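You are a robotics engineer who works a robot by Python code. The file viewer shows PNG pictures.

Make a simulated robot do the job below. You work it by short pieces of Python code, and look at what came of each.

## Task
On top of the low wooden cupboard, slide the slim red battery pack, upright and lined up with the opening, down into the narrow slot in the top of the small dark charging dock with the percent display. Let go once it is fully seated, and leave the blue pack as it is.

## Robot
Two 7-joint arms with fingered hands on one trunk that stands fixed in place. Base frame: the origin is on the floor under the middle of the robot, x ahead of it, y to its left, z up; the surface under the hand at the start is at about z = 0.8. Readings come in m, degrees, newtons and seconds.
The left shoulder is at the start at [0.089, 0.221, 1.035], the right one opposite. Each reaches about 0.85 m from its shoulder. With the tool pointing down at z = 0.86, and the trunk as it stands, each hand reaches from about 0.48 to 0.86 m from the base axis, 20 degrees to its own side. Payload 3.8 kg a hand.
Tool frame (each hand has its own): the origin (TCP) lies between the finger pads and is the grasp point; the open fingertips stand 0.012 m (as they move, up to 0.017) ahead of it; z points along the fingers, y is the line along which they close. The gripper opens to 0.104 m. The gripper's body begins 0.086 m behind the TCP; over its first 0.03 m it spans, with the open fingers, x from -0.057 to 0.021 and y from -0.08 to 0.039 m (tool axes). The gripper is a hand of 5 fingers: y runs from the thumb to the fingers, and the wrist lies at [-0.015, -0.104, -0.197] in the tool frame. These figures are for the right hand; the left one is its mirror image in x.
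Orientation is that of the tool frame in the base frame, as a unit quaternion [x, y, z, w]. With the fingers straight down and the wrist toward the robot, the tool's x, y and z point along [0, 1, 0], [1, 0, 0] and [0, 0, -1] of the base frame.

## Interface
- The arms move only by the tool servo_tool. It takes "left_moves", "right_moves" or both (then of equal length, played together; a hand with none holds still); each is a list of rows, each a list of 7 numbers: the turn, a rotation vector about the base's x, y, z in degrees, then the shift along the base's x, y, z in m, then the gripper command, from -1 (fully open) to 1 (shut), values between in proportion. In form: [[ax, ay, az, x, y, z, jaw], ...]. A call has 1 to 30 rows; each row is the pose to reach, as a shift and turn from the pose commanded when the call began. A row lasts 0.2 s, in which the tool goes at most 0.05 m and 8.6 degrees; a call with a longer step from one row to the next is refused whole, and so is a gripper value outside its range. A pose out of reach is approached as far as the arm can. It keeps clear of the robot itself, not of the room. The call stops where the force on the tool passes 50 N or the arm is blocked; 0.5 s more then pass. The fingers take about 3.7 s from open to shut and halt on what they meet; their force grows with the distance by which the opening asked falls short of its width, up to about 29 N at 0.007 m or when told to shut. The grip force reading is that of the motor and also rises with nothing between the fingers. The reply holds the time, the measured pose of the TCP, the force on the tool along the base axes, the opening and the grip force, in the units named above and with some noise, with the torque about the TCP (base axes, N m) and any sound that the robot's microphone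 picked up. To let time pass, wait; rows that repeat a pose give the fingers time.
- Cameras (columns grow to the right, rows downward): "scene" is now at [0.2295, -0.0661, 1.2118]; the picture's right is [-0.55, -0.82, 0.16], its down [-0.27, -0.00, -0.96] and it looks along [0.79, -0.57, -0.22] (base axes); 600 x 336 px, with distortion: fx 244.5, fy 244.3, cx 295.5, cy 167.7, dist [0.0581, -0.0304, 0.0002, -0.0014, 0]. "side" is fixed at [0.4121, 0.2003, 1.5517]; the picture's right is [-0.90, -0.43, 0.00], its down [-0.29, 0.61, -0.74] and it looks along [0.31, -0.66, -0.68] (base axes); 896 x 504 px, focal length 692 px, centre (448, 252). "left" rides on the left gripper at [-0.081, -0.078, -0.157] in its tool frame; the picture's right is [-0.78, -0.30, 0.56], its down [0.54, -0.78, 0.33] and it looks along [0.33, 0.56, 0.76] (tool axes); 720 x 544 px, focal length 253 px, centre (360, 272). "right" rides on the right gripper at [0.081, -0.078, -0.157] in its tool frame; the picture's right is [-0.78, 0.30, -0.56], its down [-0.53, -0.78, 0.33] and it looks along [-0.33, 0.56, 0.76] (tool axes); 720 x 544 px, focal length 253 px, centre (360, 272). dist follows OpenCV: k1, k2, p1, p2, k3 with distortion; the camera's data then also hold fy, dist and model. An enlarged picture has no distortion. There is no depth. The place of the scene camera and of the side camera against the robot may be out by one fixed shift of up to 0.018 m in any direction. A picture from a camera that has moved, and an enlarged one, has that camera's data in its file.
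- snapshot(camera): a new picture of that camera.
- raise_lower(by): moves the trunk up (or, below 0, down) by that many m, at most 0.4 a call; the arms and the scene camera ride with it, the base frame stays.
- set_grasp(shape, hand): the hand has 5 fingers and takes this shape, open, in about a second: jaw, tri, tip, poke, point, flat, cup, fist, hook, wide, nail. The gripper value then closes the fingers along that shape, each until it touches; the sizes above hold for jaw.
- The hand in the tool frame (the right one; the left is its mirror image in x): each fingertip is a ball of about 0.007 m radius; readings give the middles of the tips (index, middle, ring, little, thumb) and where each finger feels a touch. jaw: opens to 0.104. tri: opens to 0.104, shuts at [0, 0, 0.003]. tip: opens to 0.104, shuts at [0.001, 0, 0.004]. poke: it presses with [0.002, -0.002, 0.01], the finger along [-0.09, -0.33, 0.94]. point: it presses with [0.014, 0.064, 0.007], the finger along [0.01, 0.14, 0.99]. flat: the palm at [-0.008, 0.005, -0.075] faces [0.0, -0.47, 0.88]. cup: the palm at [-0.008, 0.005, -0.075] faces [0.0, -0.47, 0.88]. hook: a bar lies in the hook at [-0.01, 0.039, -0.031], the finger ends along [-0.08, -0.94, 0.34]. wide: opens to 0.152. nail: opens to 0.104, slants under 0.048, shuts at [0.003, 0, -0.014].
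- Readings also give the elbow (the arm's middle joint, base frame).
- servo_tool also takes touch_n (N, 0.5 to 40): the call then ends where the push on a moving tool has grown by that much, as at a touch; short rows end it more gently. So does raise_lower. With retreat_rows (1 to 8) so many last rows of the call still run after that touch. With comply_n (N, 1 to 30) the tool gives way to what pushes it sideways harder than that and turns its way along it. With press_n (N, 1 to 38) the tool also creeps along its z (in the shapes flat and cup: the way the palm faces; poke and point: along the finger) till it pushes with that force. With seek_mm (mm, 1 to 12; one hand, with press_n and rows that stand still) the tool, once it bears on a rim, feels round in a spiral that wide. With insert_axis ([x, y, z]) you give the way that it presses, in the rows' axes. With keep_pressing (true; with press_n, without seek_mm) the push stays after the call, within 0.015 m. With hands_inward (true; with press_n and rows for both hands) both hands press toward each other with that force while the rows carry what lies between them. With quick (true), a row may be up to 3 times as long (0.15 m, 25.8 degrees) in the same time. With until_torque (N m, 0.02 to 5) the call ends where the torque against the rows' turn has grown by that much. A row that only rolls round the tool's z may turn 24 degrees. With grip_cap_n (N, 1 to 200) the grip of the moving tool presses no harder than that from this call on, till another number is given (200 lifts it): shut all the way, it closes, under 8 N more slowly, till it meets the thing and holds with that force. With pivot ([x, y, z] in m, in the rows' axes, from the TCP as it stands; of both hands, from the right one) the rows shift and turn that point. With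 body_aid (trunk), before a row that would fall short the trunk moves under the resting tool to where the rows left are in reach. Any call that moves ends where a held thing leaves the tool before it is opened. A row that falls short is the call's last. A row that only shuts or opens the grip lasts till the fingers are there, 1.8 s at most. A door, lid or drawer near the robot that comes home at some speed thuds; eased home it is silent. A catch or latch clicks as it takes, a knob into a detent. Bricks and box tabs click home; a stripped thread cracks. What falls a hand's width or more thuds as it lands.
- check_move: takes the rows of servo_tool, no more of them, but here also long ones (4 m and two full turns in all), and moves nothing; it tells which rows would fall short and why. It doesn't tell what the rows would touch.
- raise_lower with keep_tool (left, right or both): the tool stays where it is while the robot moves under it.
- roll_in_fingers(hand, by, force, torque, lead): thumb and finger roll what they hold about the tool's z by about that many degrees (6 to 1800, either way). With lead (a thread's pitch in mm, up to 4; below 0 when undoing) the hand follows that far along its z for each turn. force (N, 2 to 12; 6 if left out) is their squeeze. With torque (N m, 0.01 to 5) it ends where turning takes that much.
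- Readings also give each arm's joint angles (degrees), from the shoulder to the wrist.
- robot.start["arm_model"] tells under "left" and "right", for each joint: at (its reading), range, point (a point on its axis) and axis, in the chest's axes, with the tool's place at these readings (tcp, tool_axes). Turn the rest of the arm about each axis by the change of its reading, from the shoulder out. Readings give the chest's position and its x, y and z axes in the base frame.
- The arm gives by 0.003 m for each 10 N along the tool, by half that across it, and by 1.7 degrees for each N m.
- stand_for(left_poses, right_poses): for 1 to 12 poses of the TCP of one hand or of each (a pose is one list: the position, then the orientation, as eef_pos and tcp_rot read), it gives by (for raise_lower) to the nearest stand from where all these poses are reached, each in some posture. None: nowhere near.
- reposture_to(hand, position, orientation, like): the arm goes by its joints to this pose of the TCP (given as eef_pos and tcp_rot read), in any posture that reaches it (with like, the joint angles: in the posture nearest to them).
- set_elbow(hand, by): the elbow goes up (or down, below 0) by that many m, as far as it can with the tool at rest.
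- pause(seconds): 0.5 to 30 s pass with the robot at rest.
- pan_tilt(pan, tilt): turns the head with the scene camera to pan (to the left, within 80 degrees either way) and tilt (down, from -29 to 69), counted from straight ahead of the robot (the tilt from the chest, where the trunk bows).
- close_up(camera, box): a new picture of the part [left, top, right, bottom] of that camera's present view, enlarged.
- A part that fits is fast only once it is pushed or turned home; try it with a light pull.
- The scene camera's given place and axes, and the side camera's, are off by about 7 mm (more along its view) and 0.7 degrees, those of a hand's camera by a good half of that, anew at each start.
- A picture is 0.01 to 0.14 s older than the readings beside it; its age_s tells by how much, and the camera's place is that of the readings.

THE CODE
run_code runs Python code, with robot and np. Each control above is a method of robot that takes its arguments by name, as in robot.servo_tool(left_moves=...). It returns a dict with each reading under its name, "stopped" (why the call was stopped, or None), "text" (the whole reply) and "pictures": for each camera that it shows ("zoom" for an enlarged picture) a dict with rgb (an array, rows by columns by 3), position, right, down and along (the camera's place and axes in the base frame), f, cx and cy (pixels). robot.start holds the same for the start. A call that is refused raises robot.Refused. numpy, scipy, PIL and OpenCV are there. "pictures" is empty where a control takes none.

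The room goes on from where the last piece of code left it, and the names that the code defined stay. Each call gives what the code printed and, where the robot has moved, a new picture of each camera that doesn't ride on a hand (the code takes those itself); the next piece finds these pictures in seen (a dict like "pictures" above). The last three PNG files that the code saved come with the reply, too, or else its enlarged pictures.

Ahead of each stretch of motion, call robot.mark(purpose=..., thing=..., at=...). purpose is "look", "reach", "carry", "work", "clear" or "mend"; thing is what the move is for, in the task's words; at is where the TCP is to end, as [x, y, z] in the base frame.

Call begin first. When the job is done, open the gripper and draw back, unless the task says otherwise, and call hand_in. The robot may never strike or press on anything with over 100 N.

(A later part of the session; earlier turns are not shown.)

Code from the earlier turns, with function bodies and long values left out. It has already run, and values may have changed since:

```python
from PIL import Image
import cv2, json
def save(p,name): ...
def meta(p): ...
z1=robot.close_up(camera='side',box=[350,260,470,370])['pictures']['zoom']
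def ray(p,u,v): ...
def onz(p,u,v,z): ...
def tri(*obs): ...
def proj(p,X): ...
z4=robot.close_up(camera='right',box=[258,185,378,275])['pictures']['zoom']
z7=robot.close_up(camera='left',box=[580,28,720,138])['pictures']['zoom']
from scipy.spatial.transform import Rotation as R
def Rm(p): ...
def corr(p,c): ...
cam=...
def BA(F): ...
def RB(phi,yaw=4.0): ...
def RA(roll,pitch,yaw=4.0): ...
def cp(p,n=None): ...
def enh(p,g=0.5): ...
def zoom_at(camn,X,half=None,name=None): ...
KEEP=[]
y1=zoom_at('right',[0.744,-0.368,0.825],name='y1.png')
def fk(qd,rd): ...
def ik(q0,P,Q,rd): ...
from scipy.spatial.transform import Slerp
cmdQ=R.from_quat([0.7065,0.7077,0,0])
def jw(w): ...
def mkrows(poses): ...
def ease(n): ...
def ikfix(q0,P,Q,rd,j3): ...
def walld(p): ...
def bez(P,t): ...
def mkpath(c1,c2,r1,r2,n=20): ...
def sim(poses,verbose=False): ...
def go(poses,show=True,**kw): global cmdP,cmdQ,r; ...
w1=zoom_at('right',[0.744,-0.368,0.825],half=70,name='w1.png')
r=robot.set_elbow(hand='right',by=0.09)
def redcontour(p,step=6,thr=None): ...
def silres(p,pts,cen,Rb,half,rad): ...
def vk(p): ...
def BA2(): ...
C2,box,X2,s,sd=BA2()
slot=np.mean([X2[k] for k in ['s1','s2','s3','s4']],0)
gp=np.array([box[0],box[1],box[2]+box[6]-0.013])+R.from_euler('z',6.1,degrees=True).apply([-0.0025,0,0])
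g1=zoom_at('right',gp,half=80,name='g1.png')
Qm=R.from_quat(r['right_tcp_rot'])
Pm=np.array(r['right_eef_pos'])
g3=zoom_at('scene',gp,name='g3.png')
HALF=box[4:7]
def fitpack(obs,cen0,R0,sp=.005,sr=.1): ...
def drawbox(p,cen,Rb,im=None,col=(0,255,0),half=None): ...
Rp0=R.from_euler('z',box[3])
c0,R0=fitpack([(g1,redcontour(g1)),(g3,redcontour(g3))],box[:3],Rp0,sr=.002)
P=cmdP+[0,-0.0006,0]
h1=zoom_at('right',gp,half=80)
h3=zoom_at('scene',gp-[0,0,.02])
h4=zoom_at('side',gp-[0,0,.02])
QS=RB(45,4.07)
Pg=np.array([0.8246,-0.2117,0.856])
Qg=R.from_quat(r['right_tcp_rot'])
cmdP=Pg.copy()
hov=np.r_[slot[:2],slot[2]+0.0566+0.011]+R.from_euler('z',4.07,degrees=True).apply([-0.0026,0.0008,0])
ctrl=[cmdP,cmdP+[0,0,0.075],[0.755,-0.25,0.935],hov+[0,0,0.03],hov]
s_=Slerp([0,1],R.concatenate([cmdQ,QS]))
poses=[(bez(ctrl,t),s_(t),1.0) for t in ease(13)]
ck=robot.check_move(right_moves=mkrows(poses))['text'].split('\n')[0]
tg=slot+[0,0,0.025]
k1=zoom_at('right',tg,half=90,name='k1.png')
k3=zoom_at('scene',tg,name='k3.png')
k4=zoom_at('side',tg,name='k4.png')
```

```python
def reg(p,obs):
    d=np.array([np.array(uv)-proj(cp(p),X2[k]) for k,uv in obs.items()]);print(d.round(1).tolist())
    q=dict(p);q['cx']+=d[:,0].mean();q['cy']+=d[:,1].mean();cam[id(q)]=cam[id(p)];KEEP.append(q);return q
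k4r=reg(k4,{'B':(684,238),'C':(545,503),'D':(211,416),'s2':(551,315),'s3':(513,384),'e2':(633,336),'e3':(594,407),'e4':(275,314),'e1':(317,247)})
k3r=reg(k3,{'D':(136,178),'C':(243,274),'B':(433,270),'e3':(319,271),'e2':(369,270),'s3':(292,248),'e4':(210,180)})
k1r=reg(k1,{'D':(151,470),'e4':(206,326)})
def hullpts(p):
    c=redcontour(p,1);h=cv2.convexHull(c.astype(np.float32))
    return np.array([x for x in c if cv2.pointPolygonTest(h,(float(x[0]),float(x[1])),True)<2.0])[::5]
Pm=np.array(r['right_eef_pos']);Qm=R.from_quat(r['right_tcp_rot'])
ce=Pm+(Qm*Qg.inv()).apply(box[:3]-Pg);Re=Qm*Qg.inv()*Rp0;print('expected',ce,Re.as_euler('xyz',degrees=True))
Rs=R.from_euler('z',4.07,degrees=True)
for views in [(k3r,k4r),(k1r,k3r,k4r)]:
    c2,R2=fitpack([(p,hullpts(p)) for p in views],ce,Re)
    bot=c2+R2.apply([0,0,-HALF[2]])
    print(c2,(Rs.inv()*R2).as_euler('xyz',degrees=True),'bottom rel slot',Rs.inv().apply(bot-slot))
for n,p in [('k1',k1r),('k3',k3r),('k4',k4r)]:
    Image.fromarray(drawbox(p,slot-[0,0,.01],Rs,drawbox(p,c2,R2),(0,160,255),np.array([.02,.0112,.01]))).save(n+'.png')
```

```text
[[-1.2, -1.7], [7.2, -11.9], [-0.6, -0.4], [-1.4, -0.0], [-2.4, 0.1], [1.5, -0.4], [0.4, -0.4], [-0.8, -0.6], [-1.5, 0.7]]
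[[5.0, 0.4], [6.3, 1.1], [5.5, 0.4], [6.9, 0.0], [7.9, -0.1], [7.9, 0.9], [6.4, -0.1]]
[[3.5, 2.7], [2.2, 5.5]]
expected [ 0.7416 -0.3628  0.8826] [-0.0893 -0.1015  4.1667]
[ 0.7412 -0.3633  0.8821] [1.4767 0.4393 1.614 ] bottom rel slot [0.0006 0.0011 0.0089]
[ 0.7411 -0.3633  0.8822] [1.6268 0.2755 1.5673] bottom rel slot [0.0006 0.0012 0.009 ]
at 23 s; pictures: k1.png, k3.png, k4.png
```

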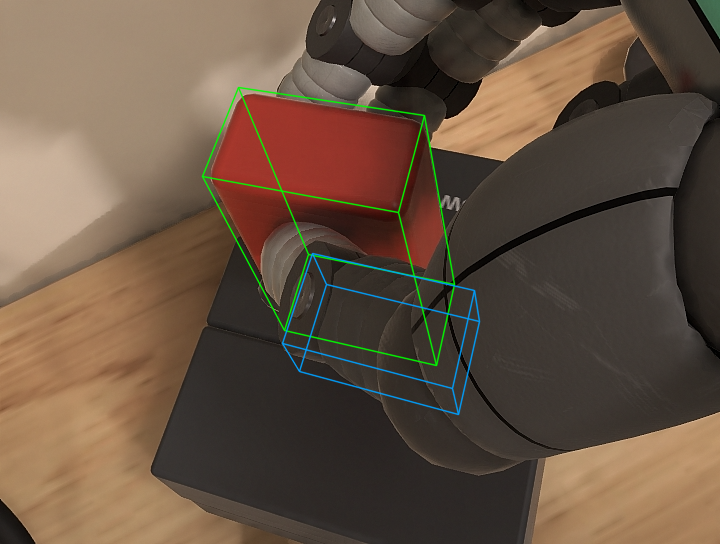

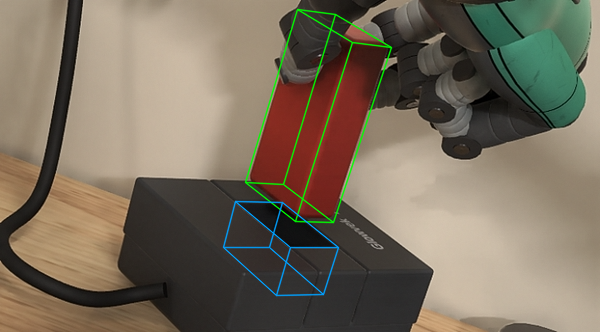

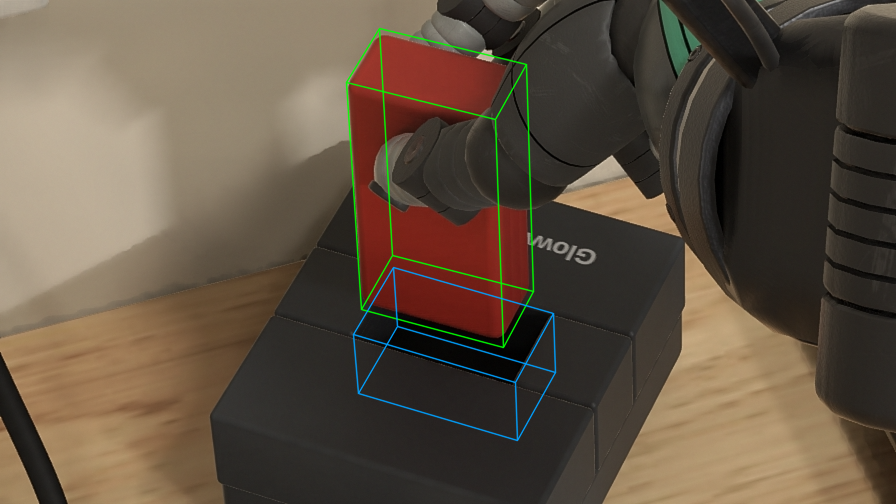

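```python
dR=Rs*R2.inv()
dR=R.from_rotvec(dR.as_rotvec()*0.9)
Pn=np.r_[slot[:2],bot[2]]-dR.apply(bot-Pm)   # TCP with the pack centred
sh=Pn-Pm;print(sh,np.degrees(dR.as_rotvec()))
cmdP=Pm.copy();Qn=dR*cmdQ
depth=bot[2]-slot[2]+0.020
poses=[(Pn+[0,0,-d],Qn,1.0) for d in [0.003,0.006,0.009,0.013,0.017,0.021,0.025,0.0275,0.0295,0.031,0.0325,0.034]]
robot.mark(purpose='work',thing='slim red battery pack into the slot of the charging dock',at=list(map(float,Pn-[0,0,depth])))
go(poses,touch_n=5)
print('expected seated z',Pn[2]-depth)
m1=zoom_at('right',tg,half=90,name='m1.png');m3=zoom_at('scene',tg-[0,0,.01],name='m3.png');m4=zoom_at('side',tg-[0,0,.02],name='m4.png')
```

```text
[-0.0009  0.0002 -0.    ] [-1.4379 -0.3709 -1.407 ]
STOPPED stopped in row 12 (right hand): the force on the tool changed by as much as was asked; the commanded pose now lies on the row's line, as far along as the tool got
time_s: 25.8
right_eef_pos: [0.7349, -0.3631, 0.8751]
right_tcp_rot: [0.922, 0.025, 0.386, 0.002]
right_contact_force: [-0.1, -0.7, 2.3]
right_moment: [-0.03, 0.04, 0.02]
right_gripper_width: 0.0176
right_finger_force: 18.1
right_shape: tri
right_fingertips: [[0.0086, 0.0149, 0.0037], [-0.009, 0.0155, 0.003], [-0.0252, -0.0039, -0.0664], [-0.0377, -0.0053, -0.0704], [0.0008, -0.0144, 0.0022]]
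right_touch: [[0.0093, 0.01, 0.0034], [-0.01, 0.0093, 0.0036], -, -, [0.0008, -0.0092, 0.0032]]
right_joint angles: [128.2, 57.7, -84.9, 98.1, 40.3, -93.5, 135.7]
right_elbow: [0.3208, -0.4532, 0.9248]
right joints allow a turn about the tool's z of: [60.0, -100.0]
trunk travel left (down, up): [-0.018, 0.439]
chest position: [0.1084, 0.0001, 0.9121]
chest axes: [[0.8784, 0.0, -0.4779], [0.0, 1.0, -0.0001], [0.4779, 0.0, 0.8784]]
head pan, tilt: [-34.7, -0.4]
stopped in row 12 (right hand): the force on the tool changed by as much as was asked; the commanded pose now lies on the row's line, as far along as the tool got
expected seated z 0.8752272483046198
at 26 s; pictures: scene, side, m1.png, m3.png, m4.png
```

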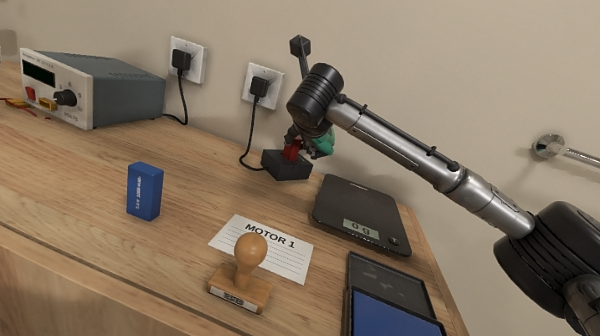

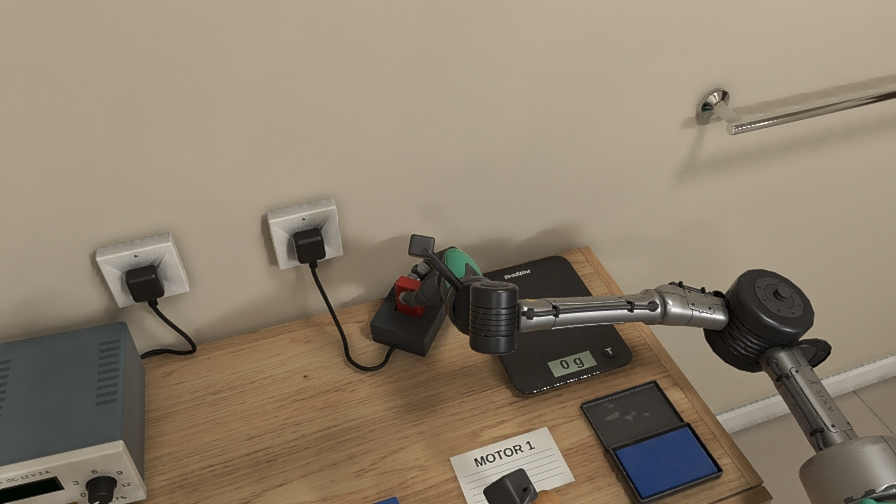

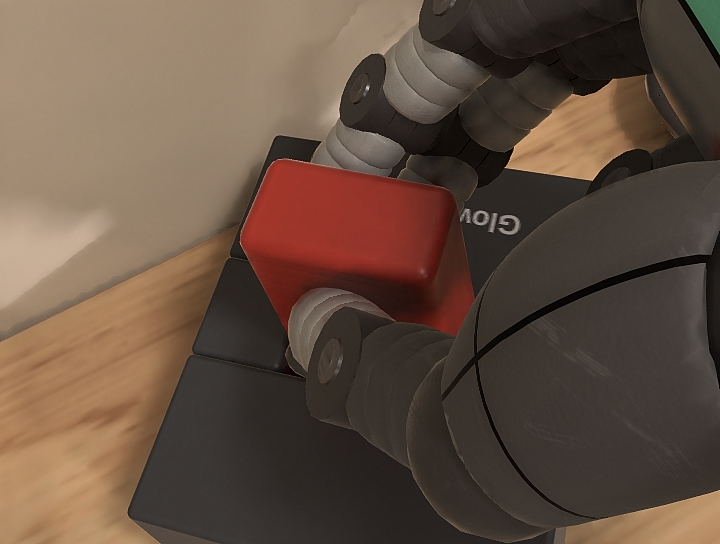

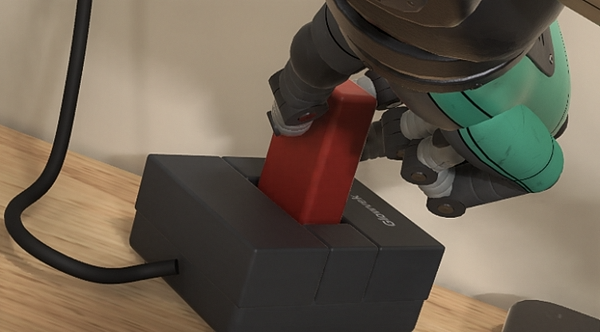

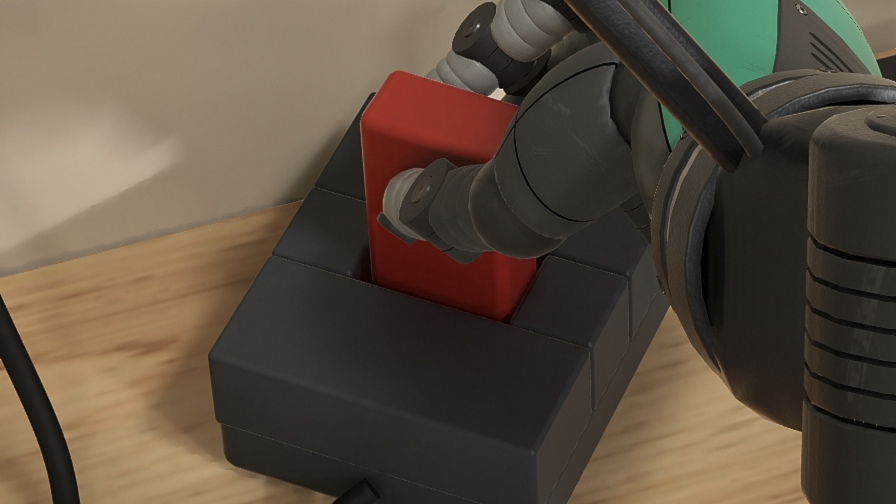

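```python
m4r=reg(m4,{'D':(209,355),'s2':(547,255),'s3':(509,323),'e2':(628,277),'e3':(590,347),'e4':(273,254),'e1':(315,187)})
m3r=reg(m3,{'D':(149,154),'C':(254,250),'B':(445,246),'e3':(330,247),'e2':(380,246),'s3':(303,224),'e4':(222,156)})
m1r=reg(m1,{'D':(128,513),'e4':(192,354),'e1':(229,257),'A':(276,136)})
c3,R3=fitpack([(p,hullpts(p)) for p in (m1r,m3r,m4r)],slot+[-.001,0,0.015],Rs)
bot3=c3+R3.apply([0,0,-HALF[2]])
print(c3,(Rs.inv()*R3).as_euler('xyz',degrees=True),'bottom rel slot',Rs.inv().apply(bot3-slot))
print('floor',tri((cp(z1),407,221),(cp(z4),402,254),(cp(z7),456,224),(cp(w1),346,265),(cp(y1),379,266))[0]-slot)
for n,p in [('k1',m1r),('k3',m3r),('k4',m4r)]:
    Image.fromarray(drawbox(p,slot-[0,0,.01],Rs,drawbox(p,c3,R3),(0,160,255),np.array([.02,.0112,.01]))).save(n+'.png')
```

```text
[[-0.7, -0.9], [-1.9, 0.0], [-3.1, -0.5], [0.3, 0.8], [0.0, 0.1], [-0.6, -0.5], [-1.1, 0.5]]
[[6.1, -0.4], [5.5, 0.4], [5.8, -0.3], [6.1, -0.7], [7.1, -0.8], [7.1, 0.2], [6.6, -0.9]]
[[2.4, 5.7], [1.6, 8.7], [0.2, 8.4], [1.0, 7.4]]
[ 0.7412 -0.3654  0.8544] [-4.4055 -4.1826  0.4376] bottom rel slot [ 0.0032 -0.0046 -0.0187]
floor [ 0.0207 -0.0096 -0.0193]
at 26 s; pictures: k1.png, k3.png, k4.png
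```

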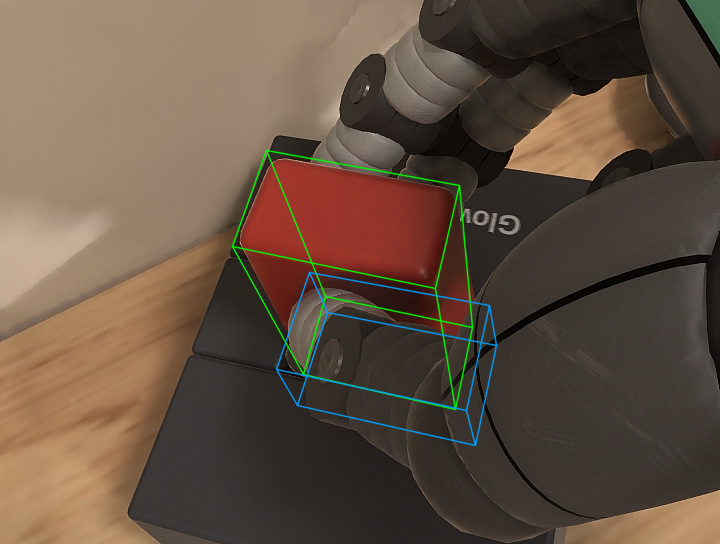

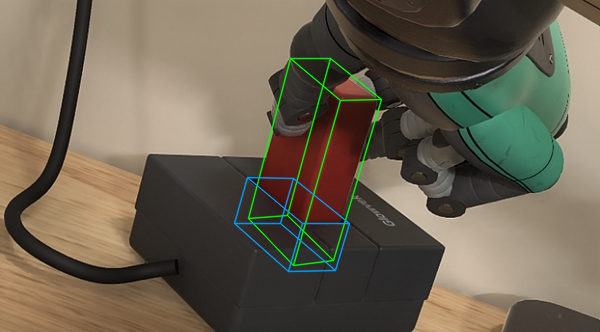

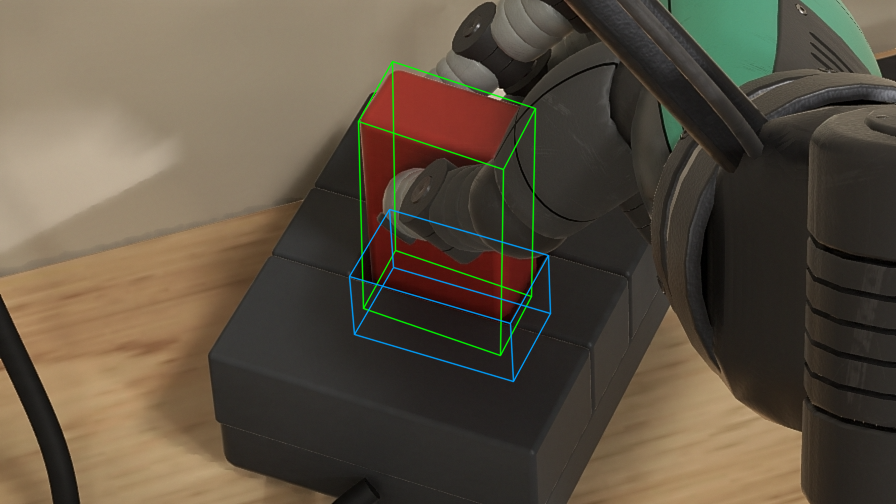

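```python
def above(p):
    pts=hullpts(p);q=cp(p)
    L=np.array([Rs.inv().apply(onz(q,u,v,slot[2])-slot) for u,v in pts])
    return pts[(L[:,1]<0.007)&~((L[:,0]<-0.015)&(L[:,1]>-0.013))]
c3,R3=fitpack([(p,above(p)) for p in (m1r,m3r,m4r)],slot+[-.001,0,0.015],Rs)
b3=Rs.inv().apply(c3+R3.apply([0,0,-HALF[2]])-slot);e3=(Rs.inv()*R3).as_euler('xyz',degrees=True);print(e3,b3)
assert b3[2]<-0.018 and abs(e3).max()<3
cmdQ=Qn;cmdP=np.array(r['right_eef_pos'])
end=np.array([0.63,-0.335,0.985])
robot.mark(purpose='clear',thing='slim red battery pack',at=list(map(float,end)))
poses=[(cmdP.copy(),cmdQ,jw(0.044))]+[(bez([cmdP,cmdP+[-0.02,-0.001,0.04],cmdP+[-0.05,0,0.085],end],t),cmdQ,jw(0.044+0.06*t**1.5)) for t in ease(10)]
ck=robot.check_move(right_moves=mkrows(poses))['text'].split('\n')[0];print(ck);assert 'every row' in ck
go(poses)
n1=zoom_at('right',tg,name='n1.png');n3=zoom_at('scene',tg-[0,0,.01],name='n3.png');n4=zoom_at('side',tg-[0,0,.02],half=90,name='n4.png')
```

```text
[ 0.0368  0.0269 -1.0763] [-0.0011 -0.0002 -0.0196]
every row is in reach
time_s: 29.5
right_eef_pos: [0.632, -0.336, 0.9845]
right_tcp_rot: [0.922, 0.024, 0.386, 0.002]
right_contact_force: [-1.2, -0.3, 0.1]
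right_moment: [0.0, -0.04, -0.01]
right_gripper_width: 0.097
right_finger_force: 0.0
right_shape: tri
right_fingertips: [[0.0089, 0.0595, 0.0034], [-0.0093, 0.0591, 0.0048], [-0.0256, -0.0074, -0.0557], [-0.0368, -0.0078, -0.0623], [-0.0008, -0.0594, 0.0014]]
right_joint angles: [139.1, 61.7, -75.5, 112.2, 50.3, -112.9, 131.8]
right_elbow: [0.2932, -0.4641, 0.9573]
right joints allow a turn about the tool's z of: [40.0, -290.0]
trunk travel left (down, up): [-0.018, 0.439]
chest position: [0.1085, -0.0, 0.9124]
chest axes: [[0.8786, 0.0001, -0.4776], [0.0, 1.0, 0.0001], [0.4776, -0.0001, 0.8786]]
head pan, tilt: [-34.7, -0.4]
at 30 s; pictures: scene, side, n1.png, n3.png, n4.png
```

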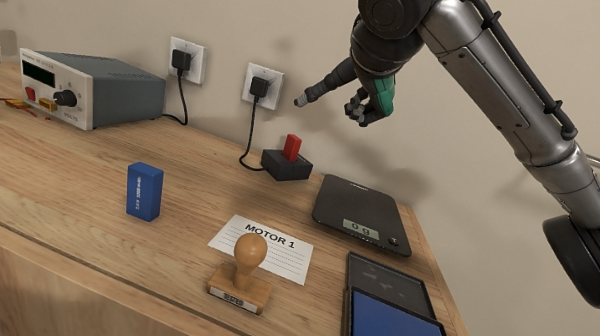

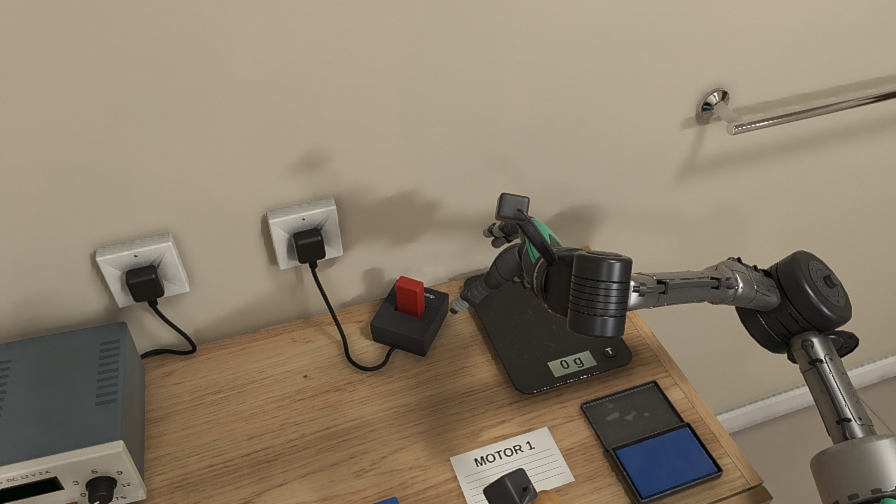

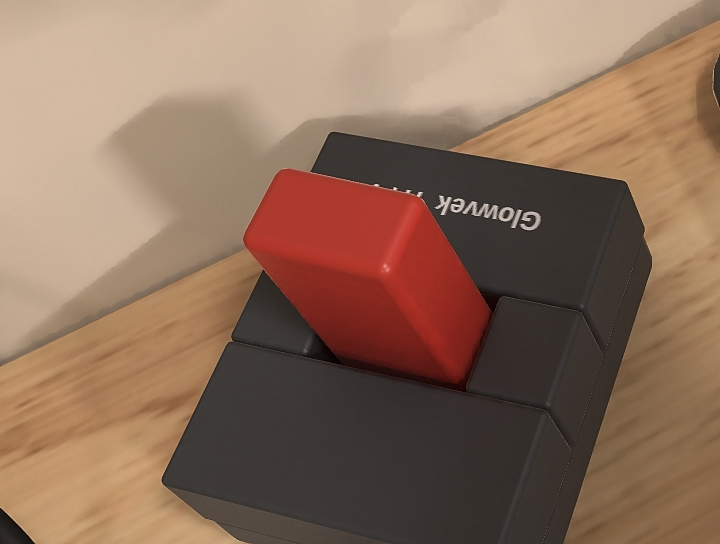

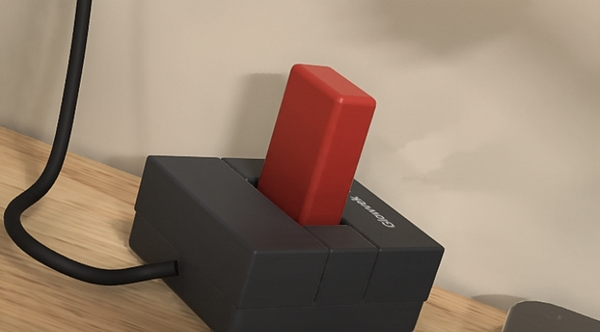

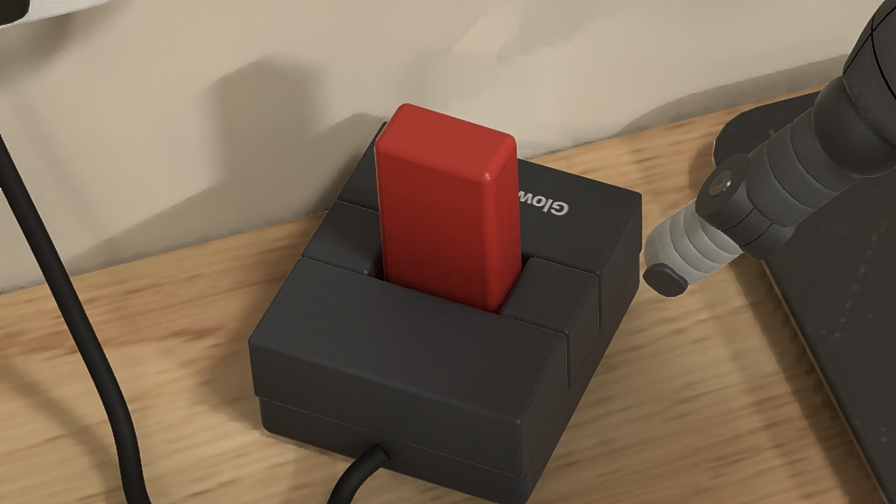

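```python
n4r=reg(n4,{'D':(250,342),'B':(641,193),'e2':(599,274),'e3':(567,333),'e4':(303,256),'e1':(338,200)})
n3r=reg(n3,{'D':(148,155),'C':(253,251),'B':(443,247),'e3':(329,249),'e2':(379,247),'e4':(221,158)})
n1r=reg(n1,{'D':(162,481),'A':(330,132),'B':(626,181),'e4':(232,341),'e3':(546,409),'e2':(580,310)})
c4,R4=fitpack([(p,above(p)) for p in (n1r,n3r,n4r)],slot+[-.001,0,0.015],Rs)
print((Rs.inv()*R4).as_euler('xyz',degrees=True),Rs.inv().apply(c4+R4.apply([0,0,-HALF[2]])-slot))
```

```text
[[0.6, 0.9], [-1.4, -1.5], [1.2, -0.7], [0.7, -0.6], [0.3, -0.6], [-0.1, 0.0]]
[[5.7, -0.7], [5.1, -0.1], [4.3, -0.6], [5.7, -0.1], [6.7, -1.2], [6.1, -0.2]]
[[4.5, 1.6], [2.3, 2.8], [2.5, 1.2], [4.6, 3.8], [2.3, 3.6], [2.3, 3.0]]
[-1.0248 -0.3746 -0.9479] [-0.0005 -0.0017 -0.02  ]
at 30 s; pictures: none, as the robot has not moved
```

Request:
hand_in()

```text
Handed in.
```

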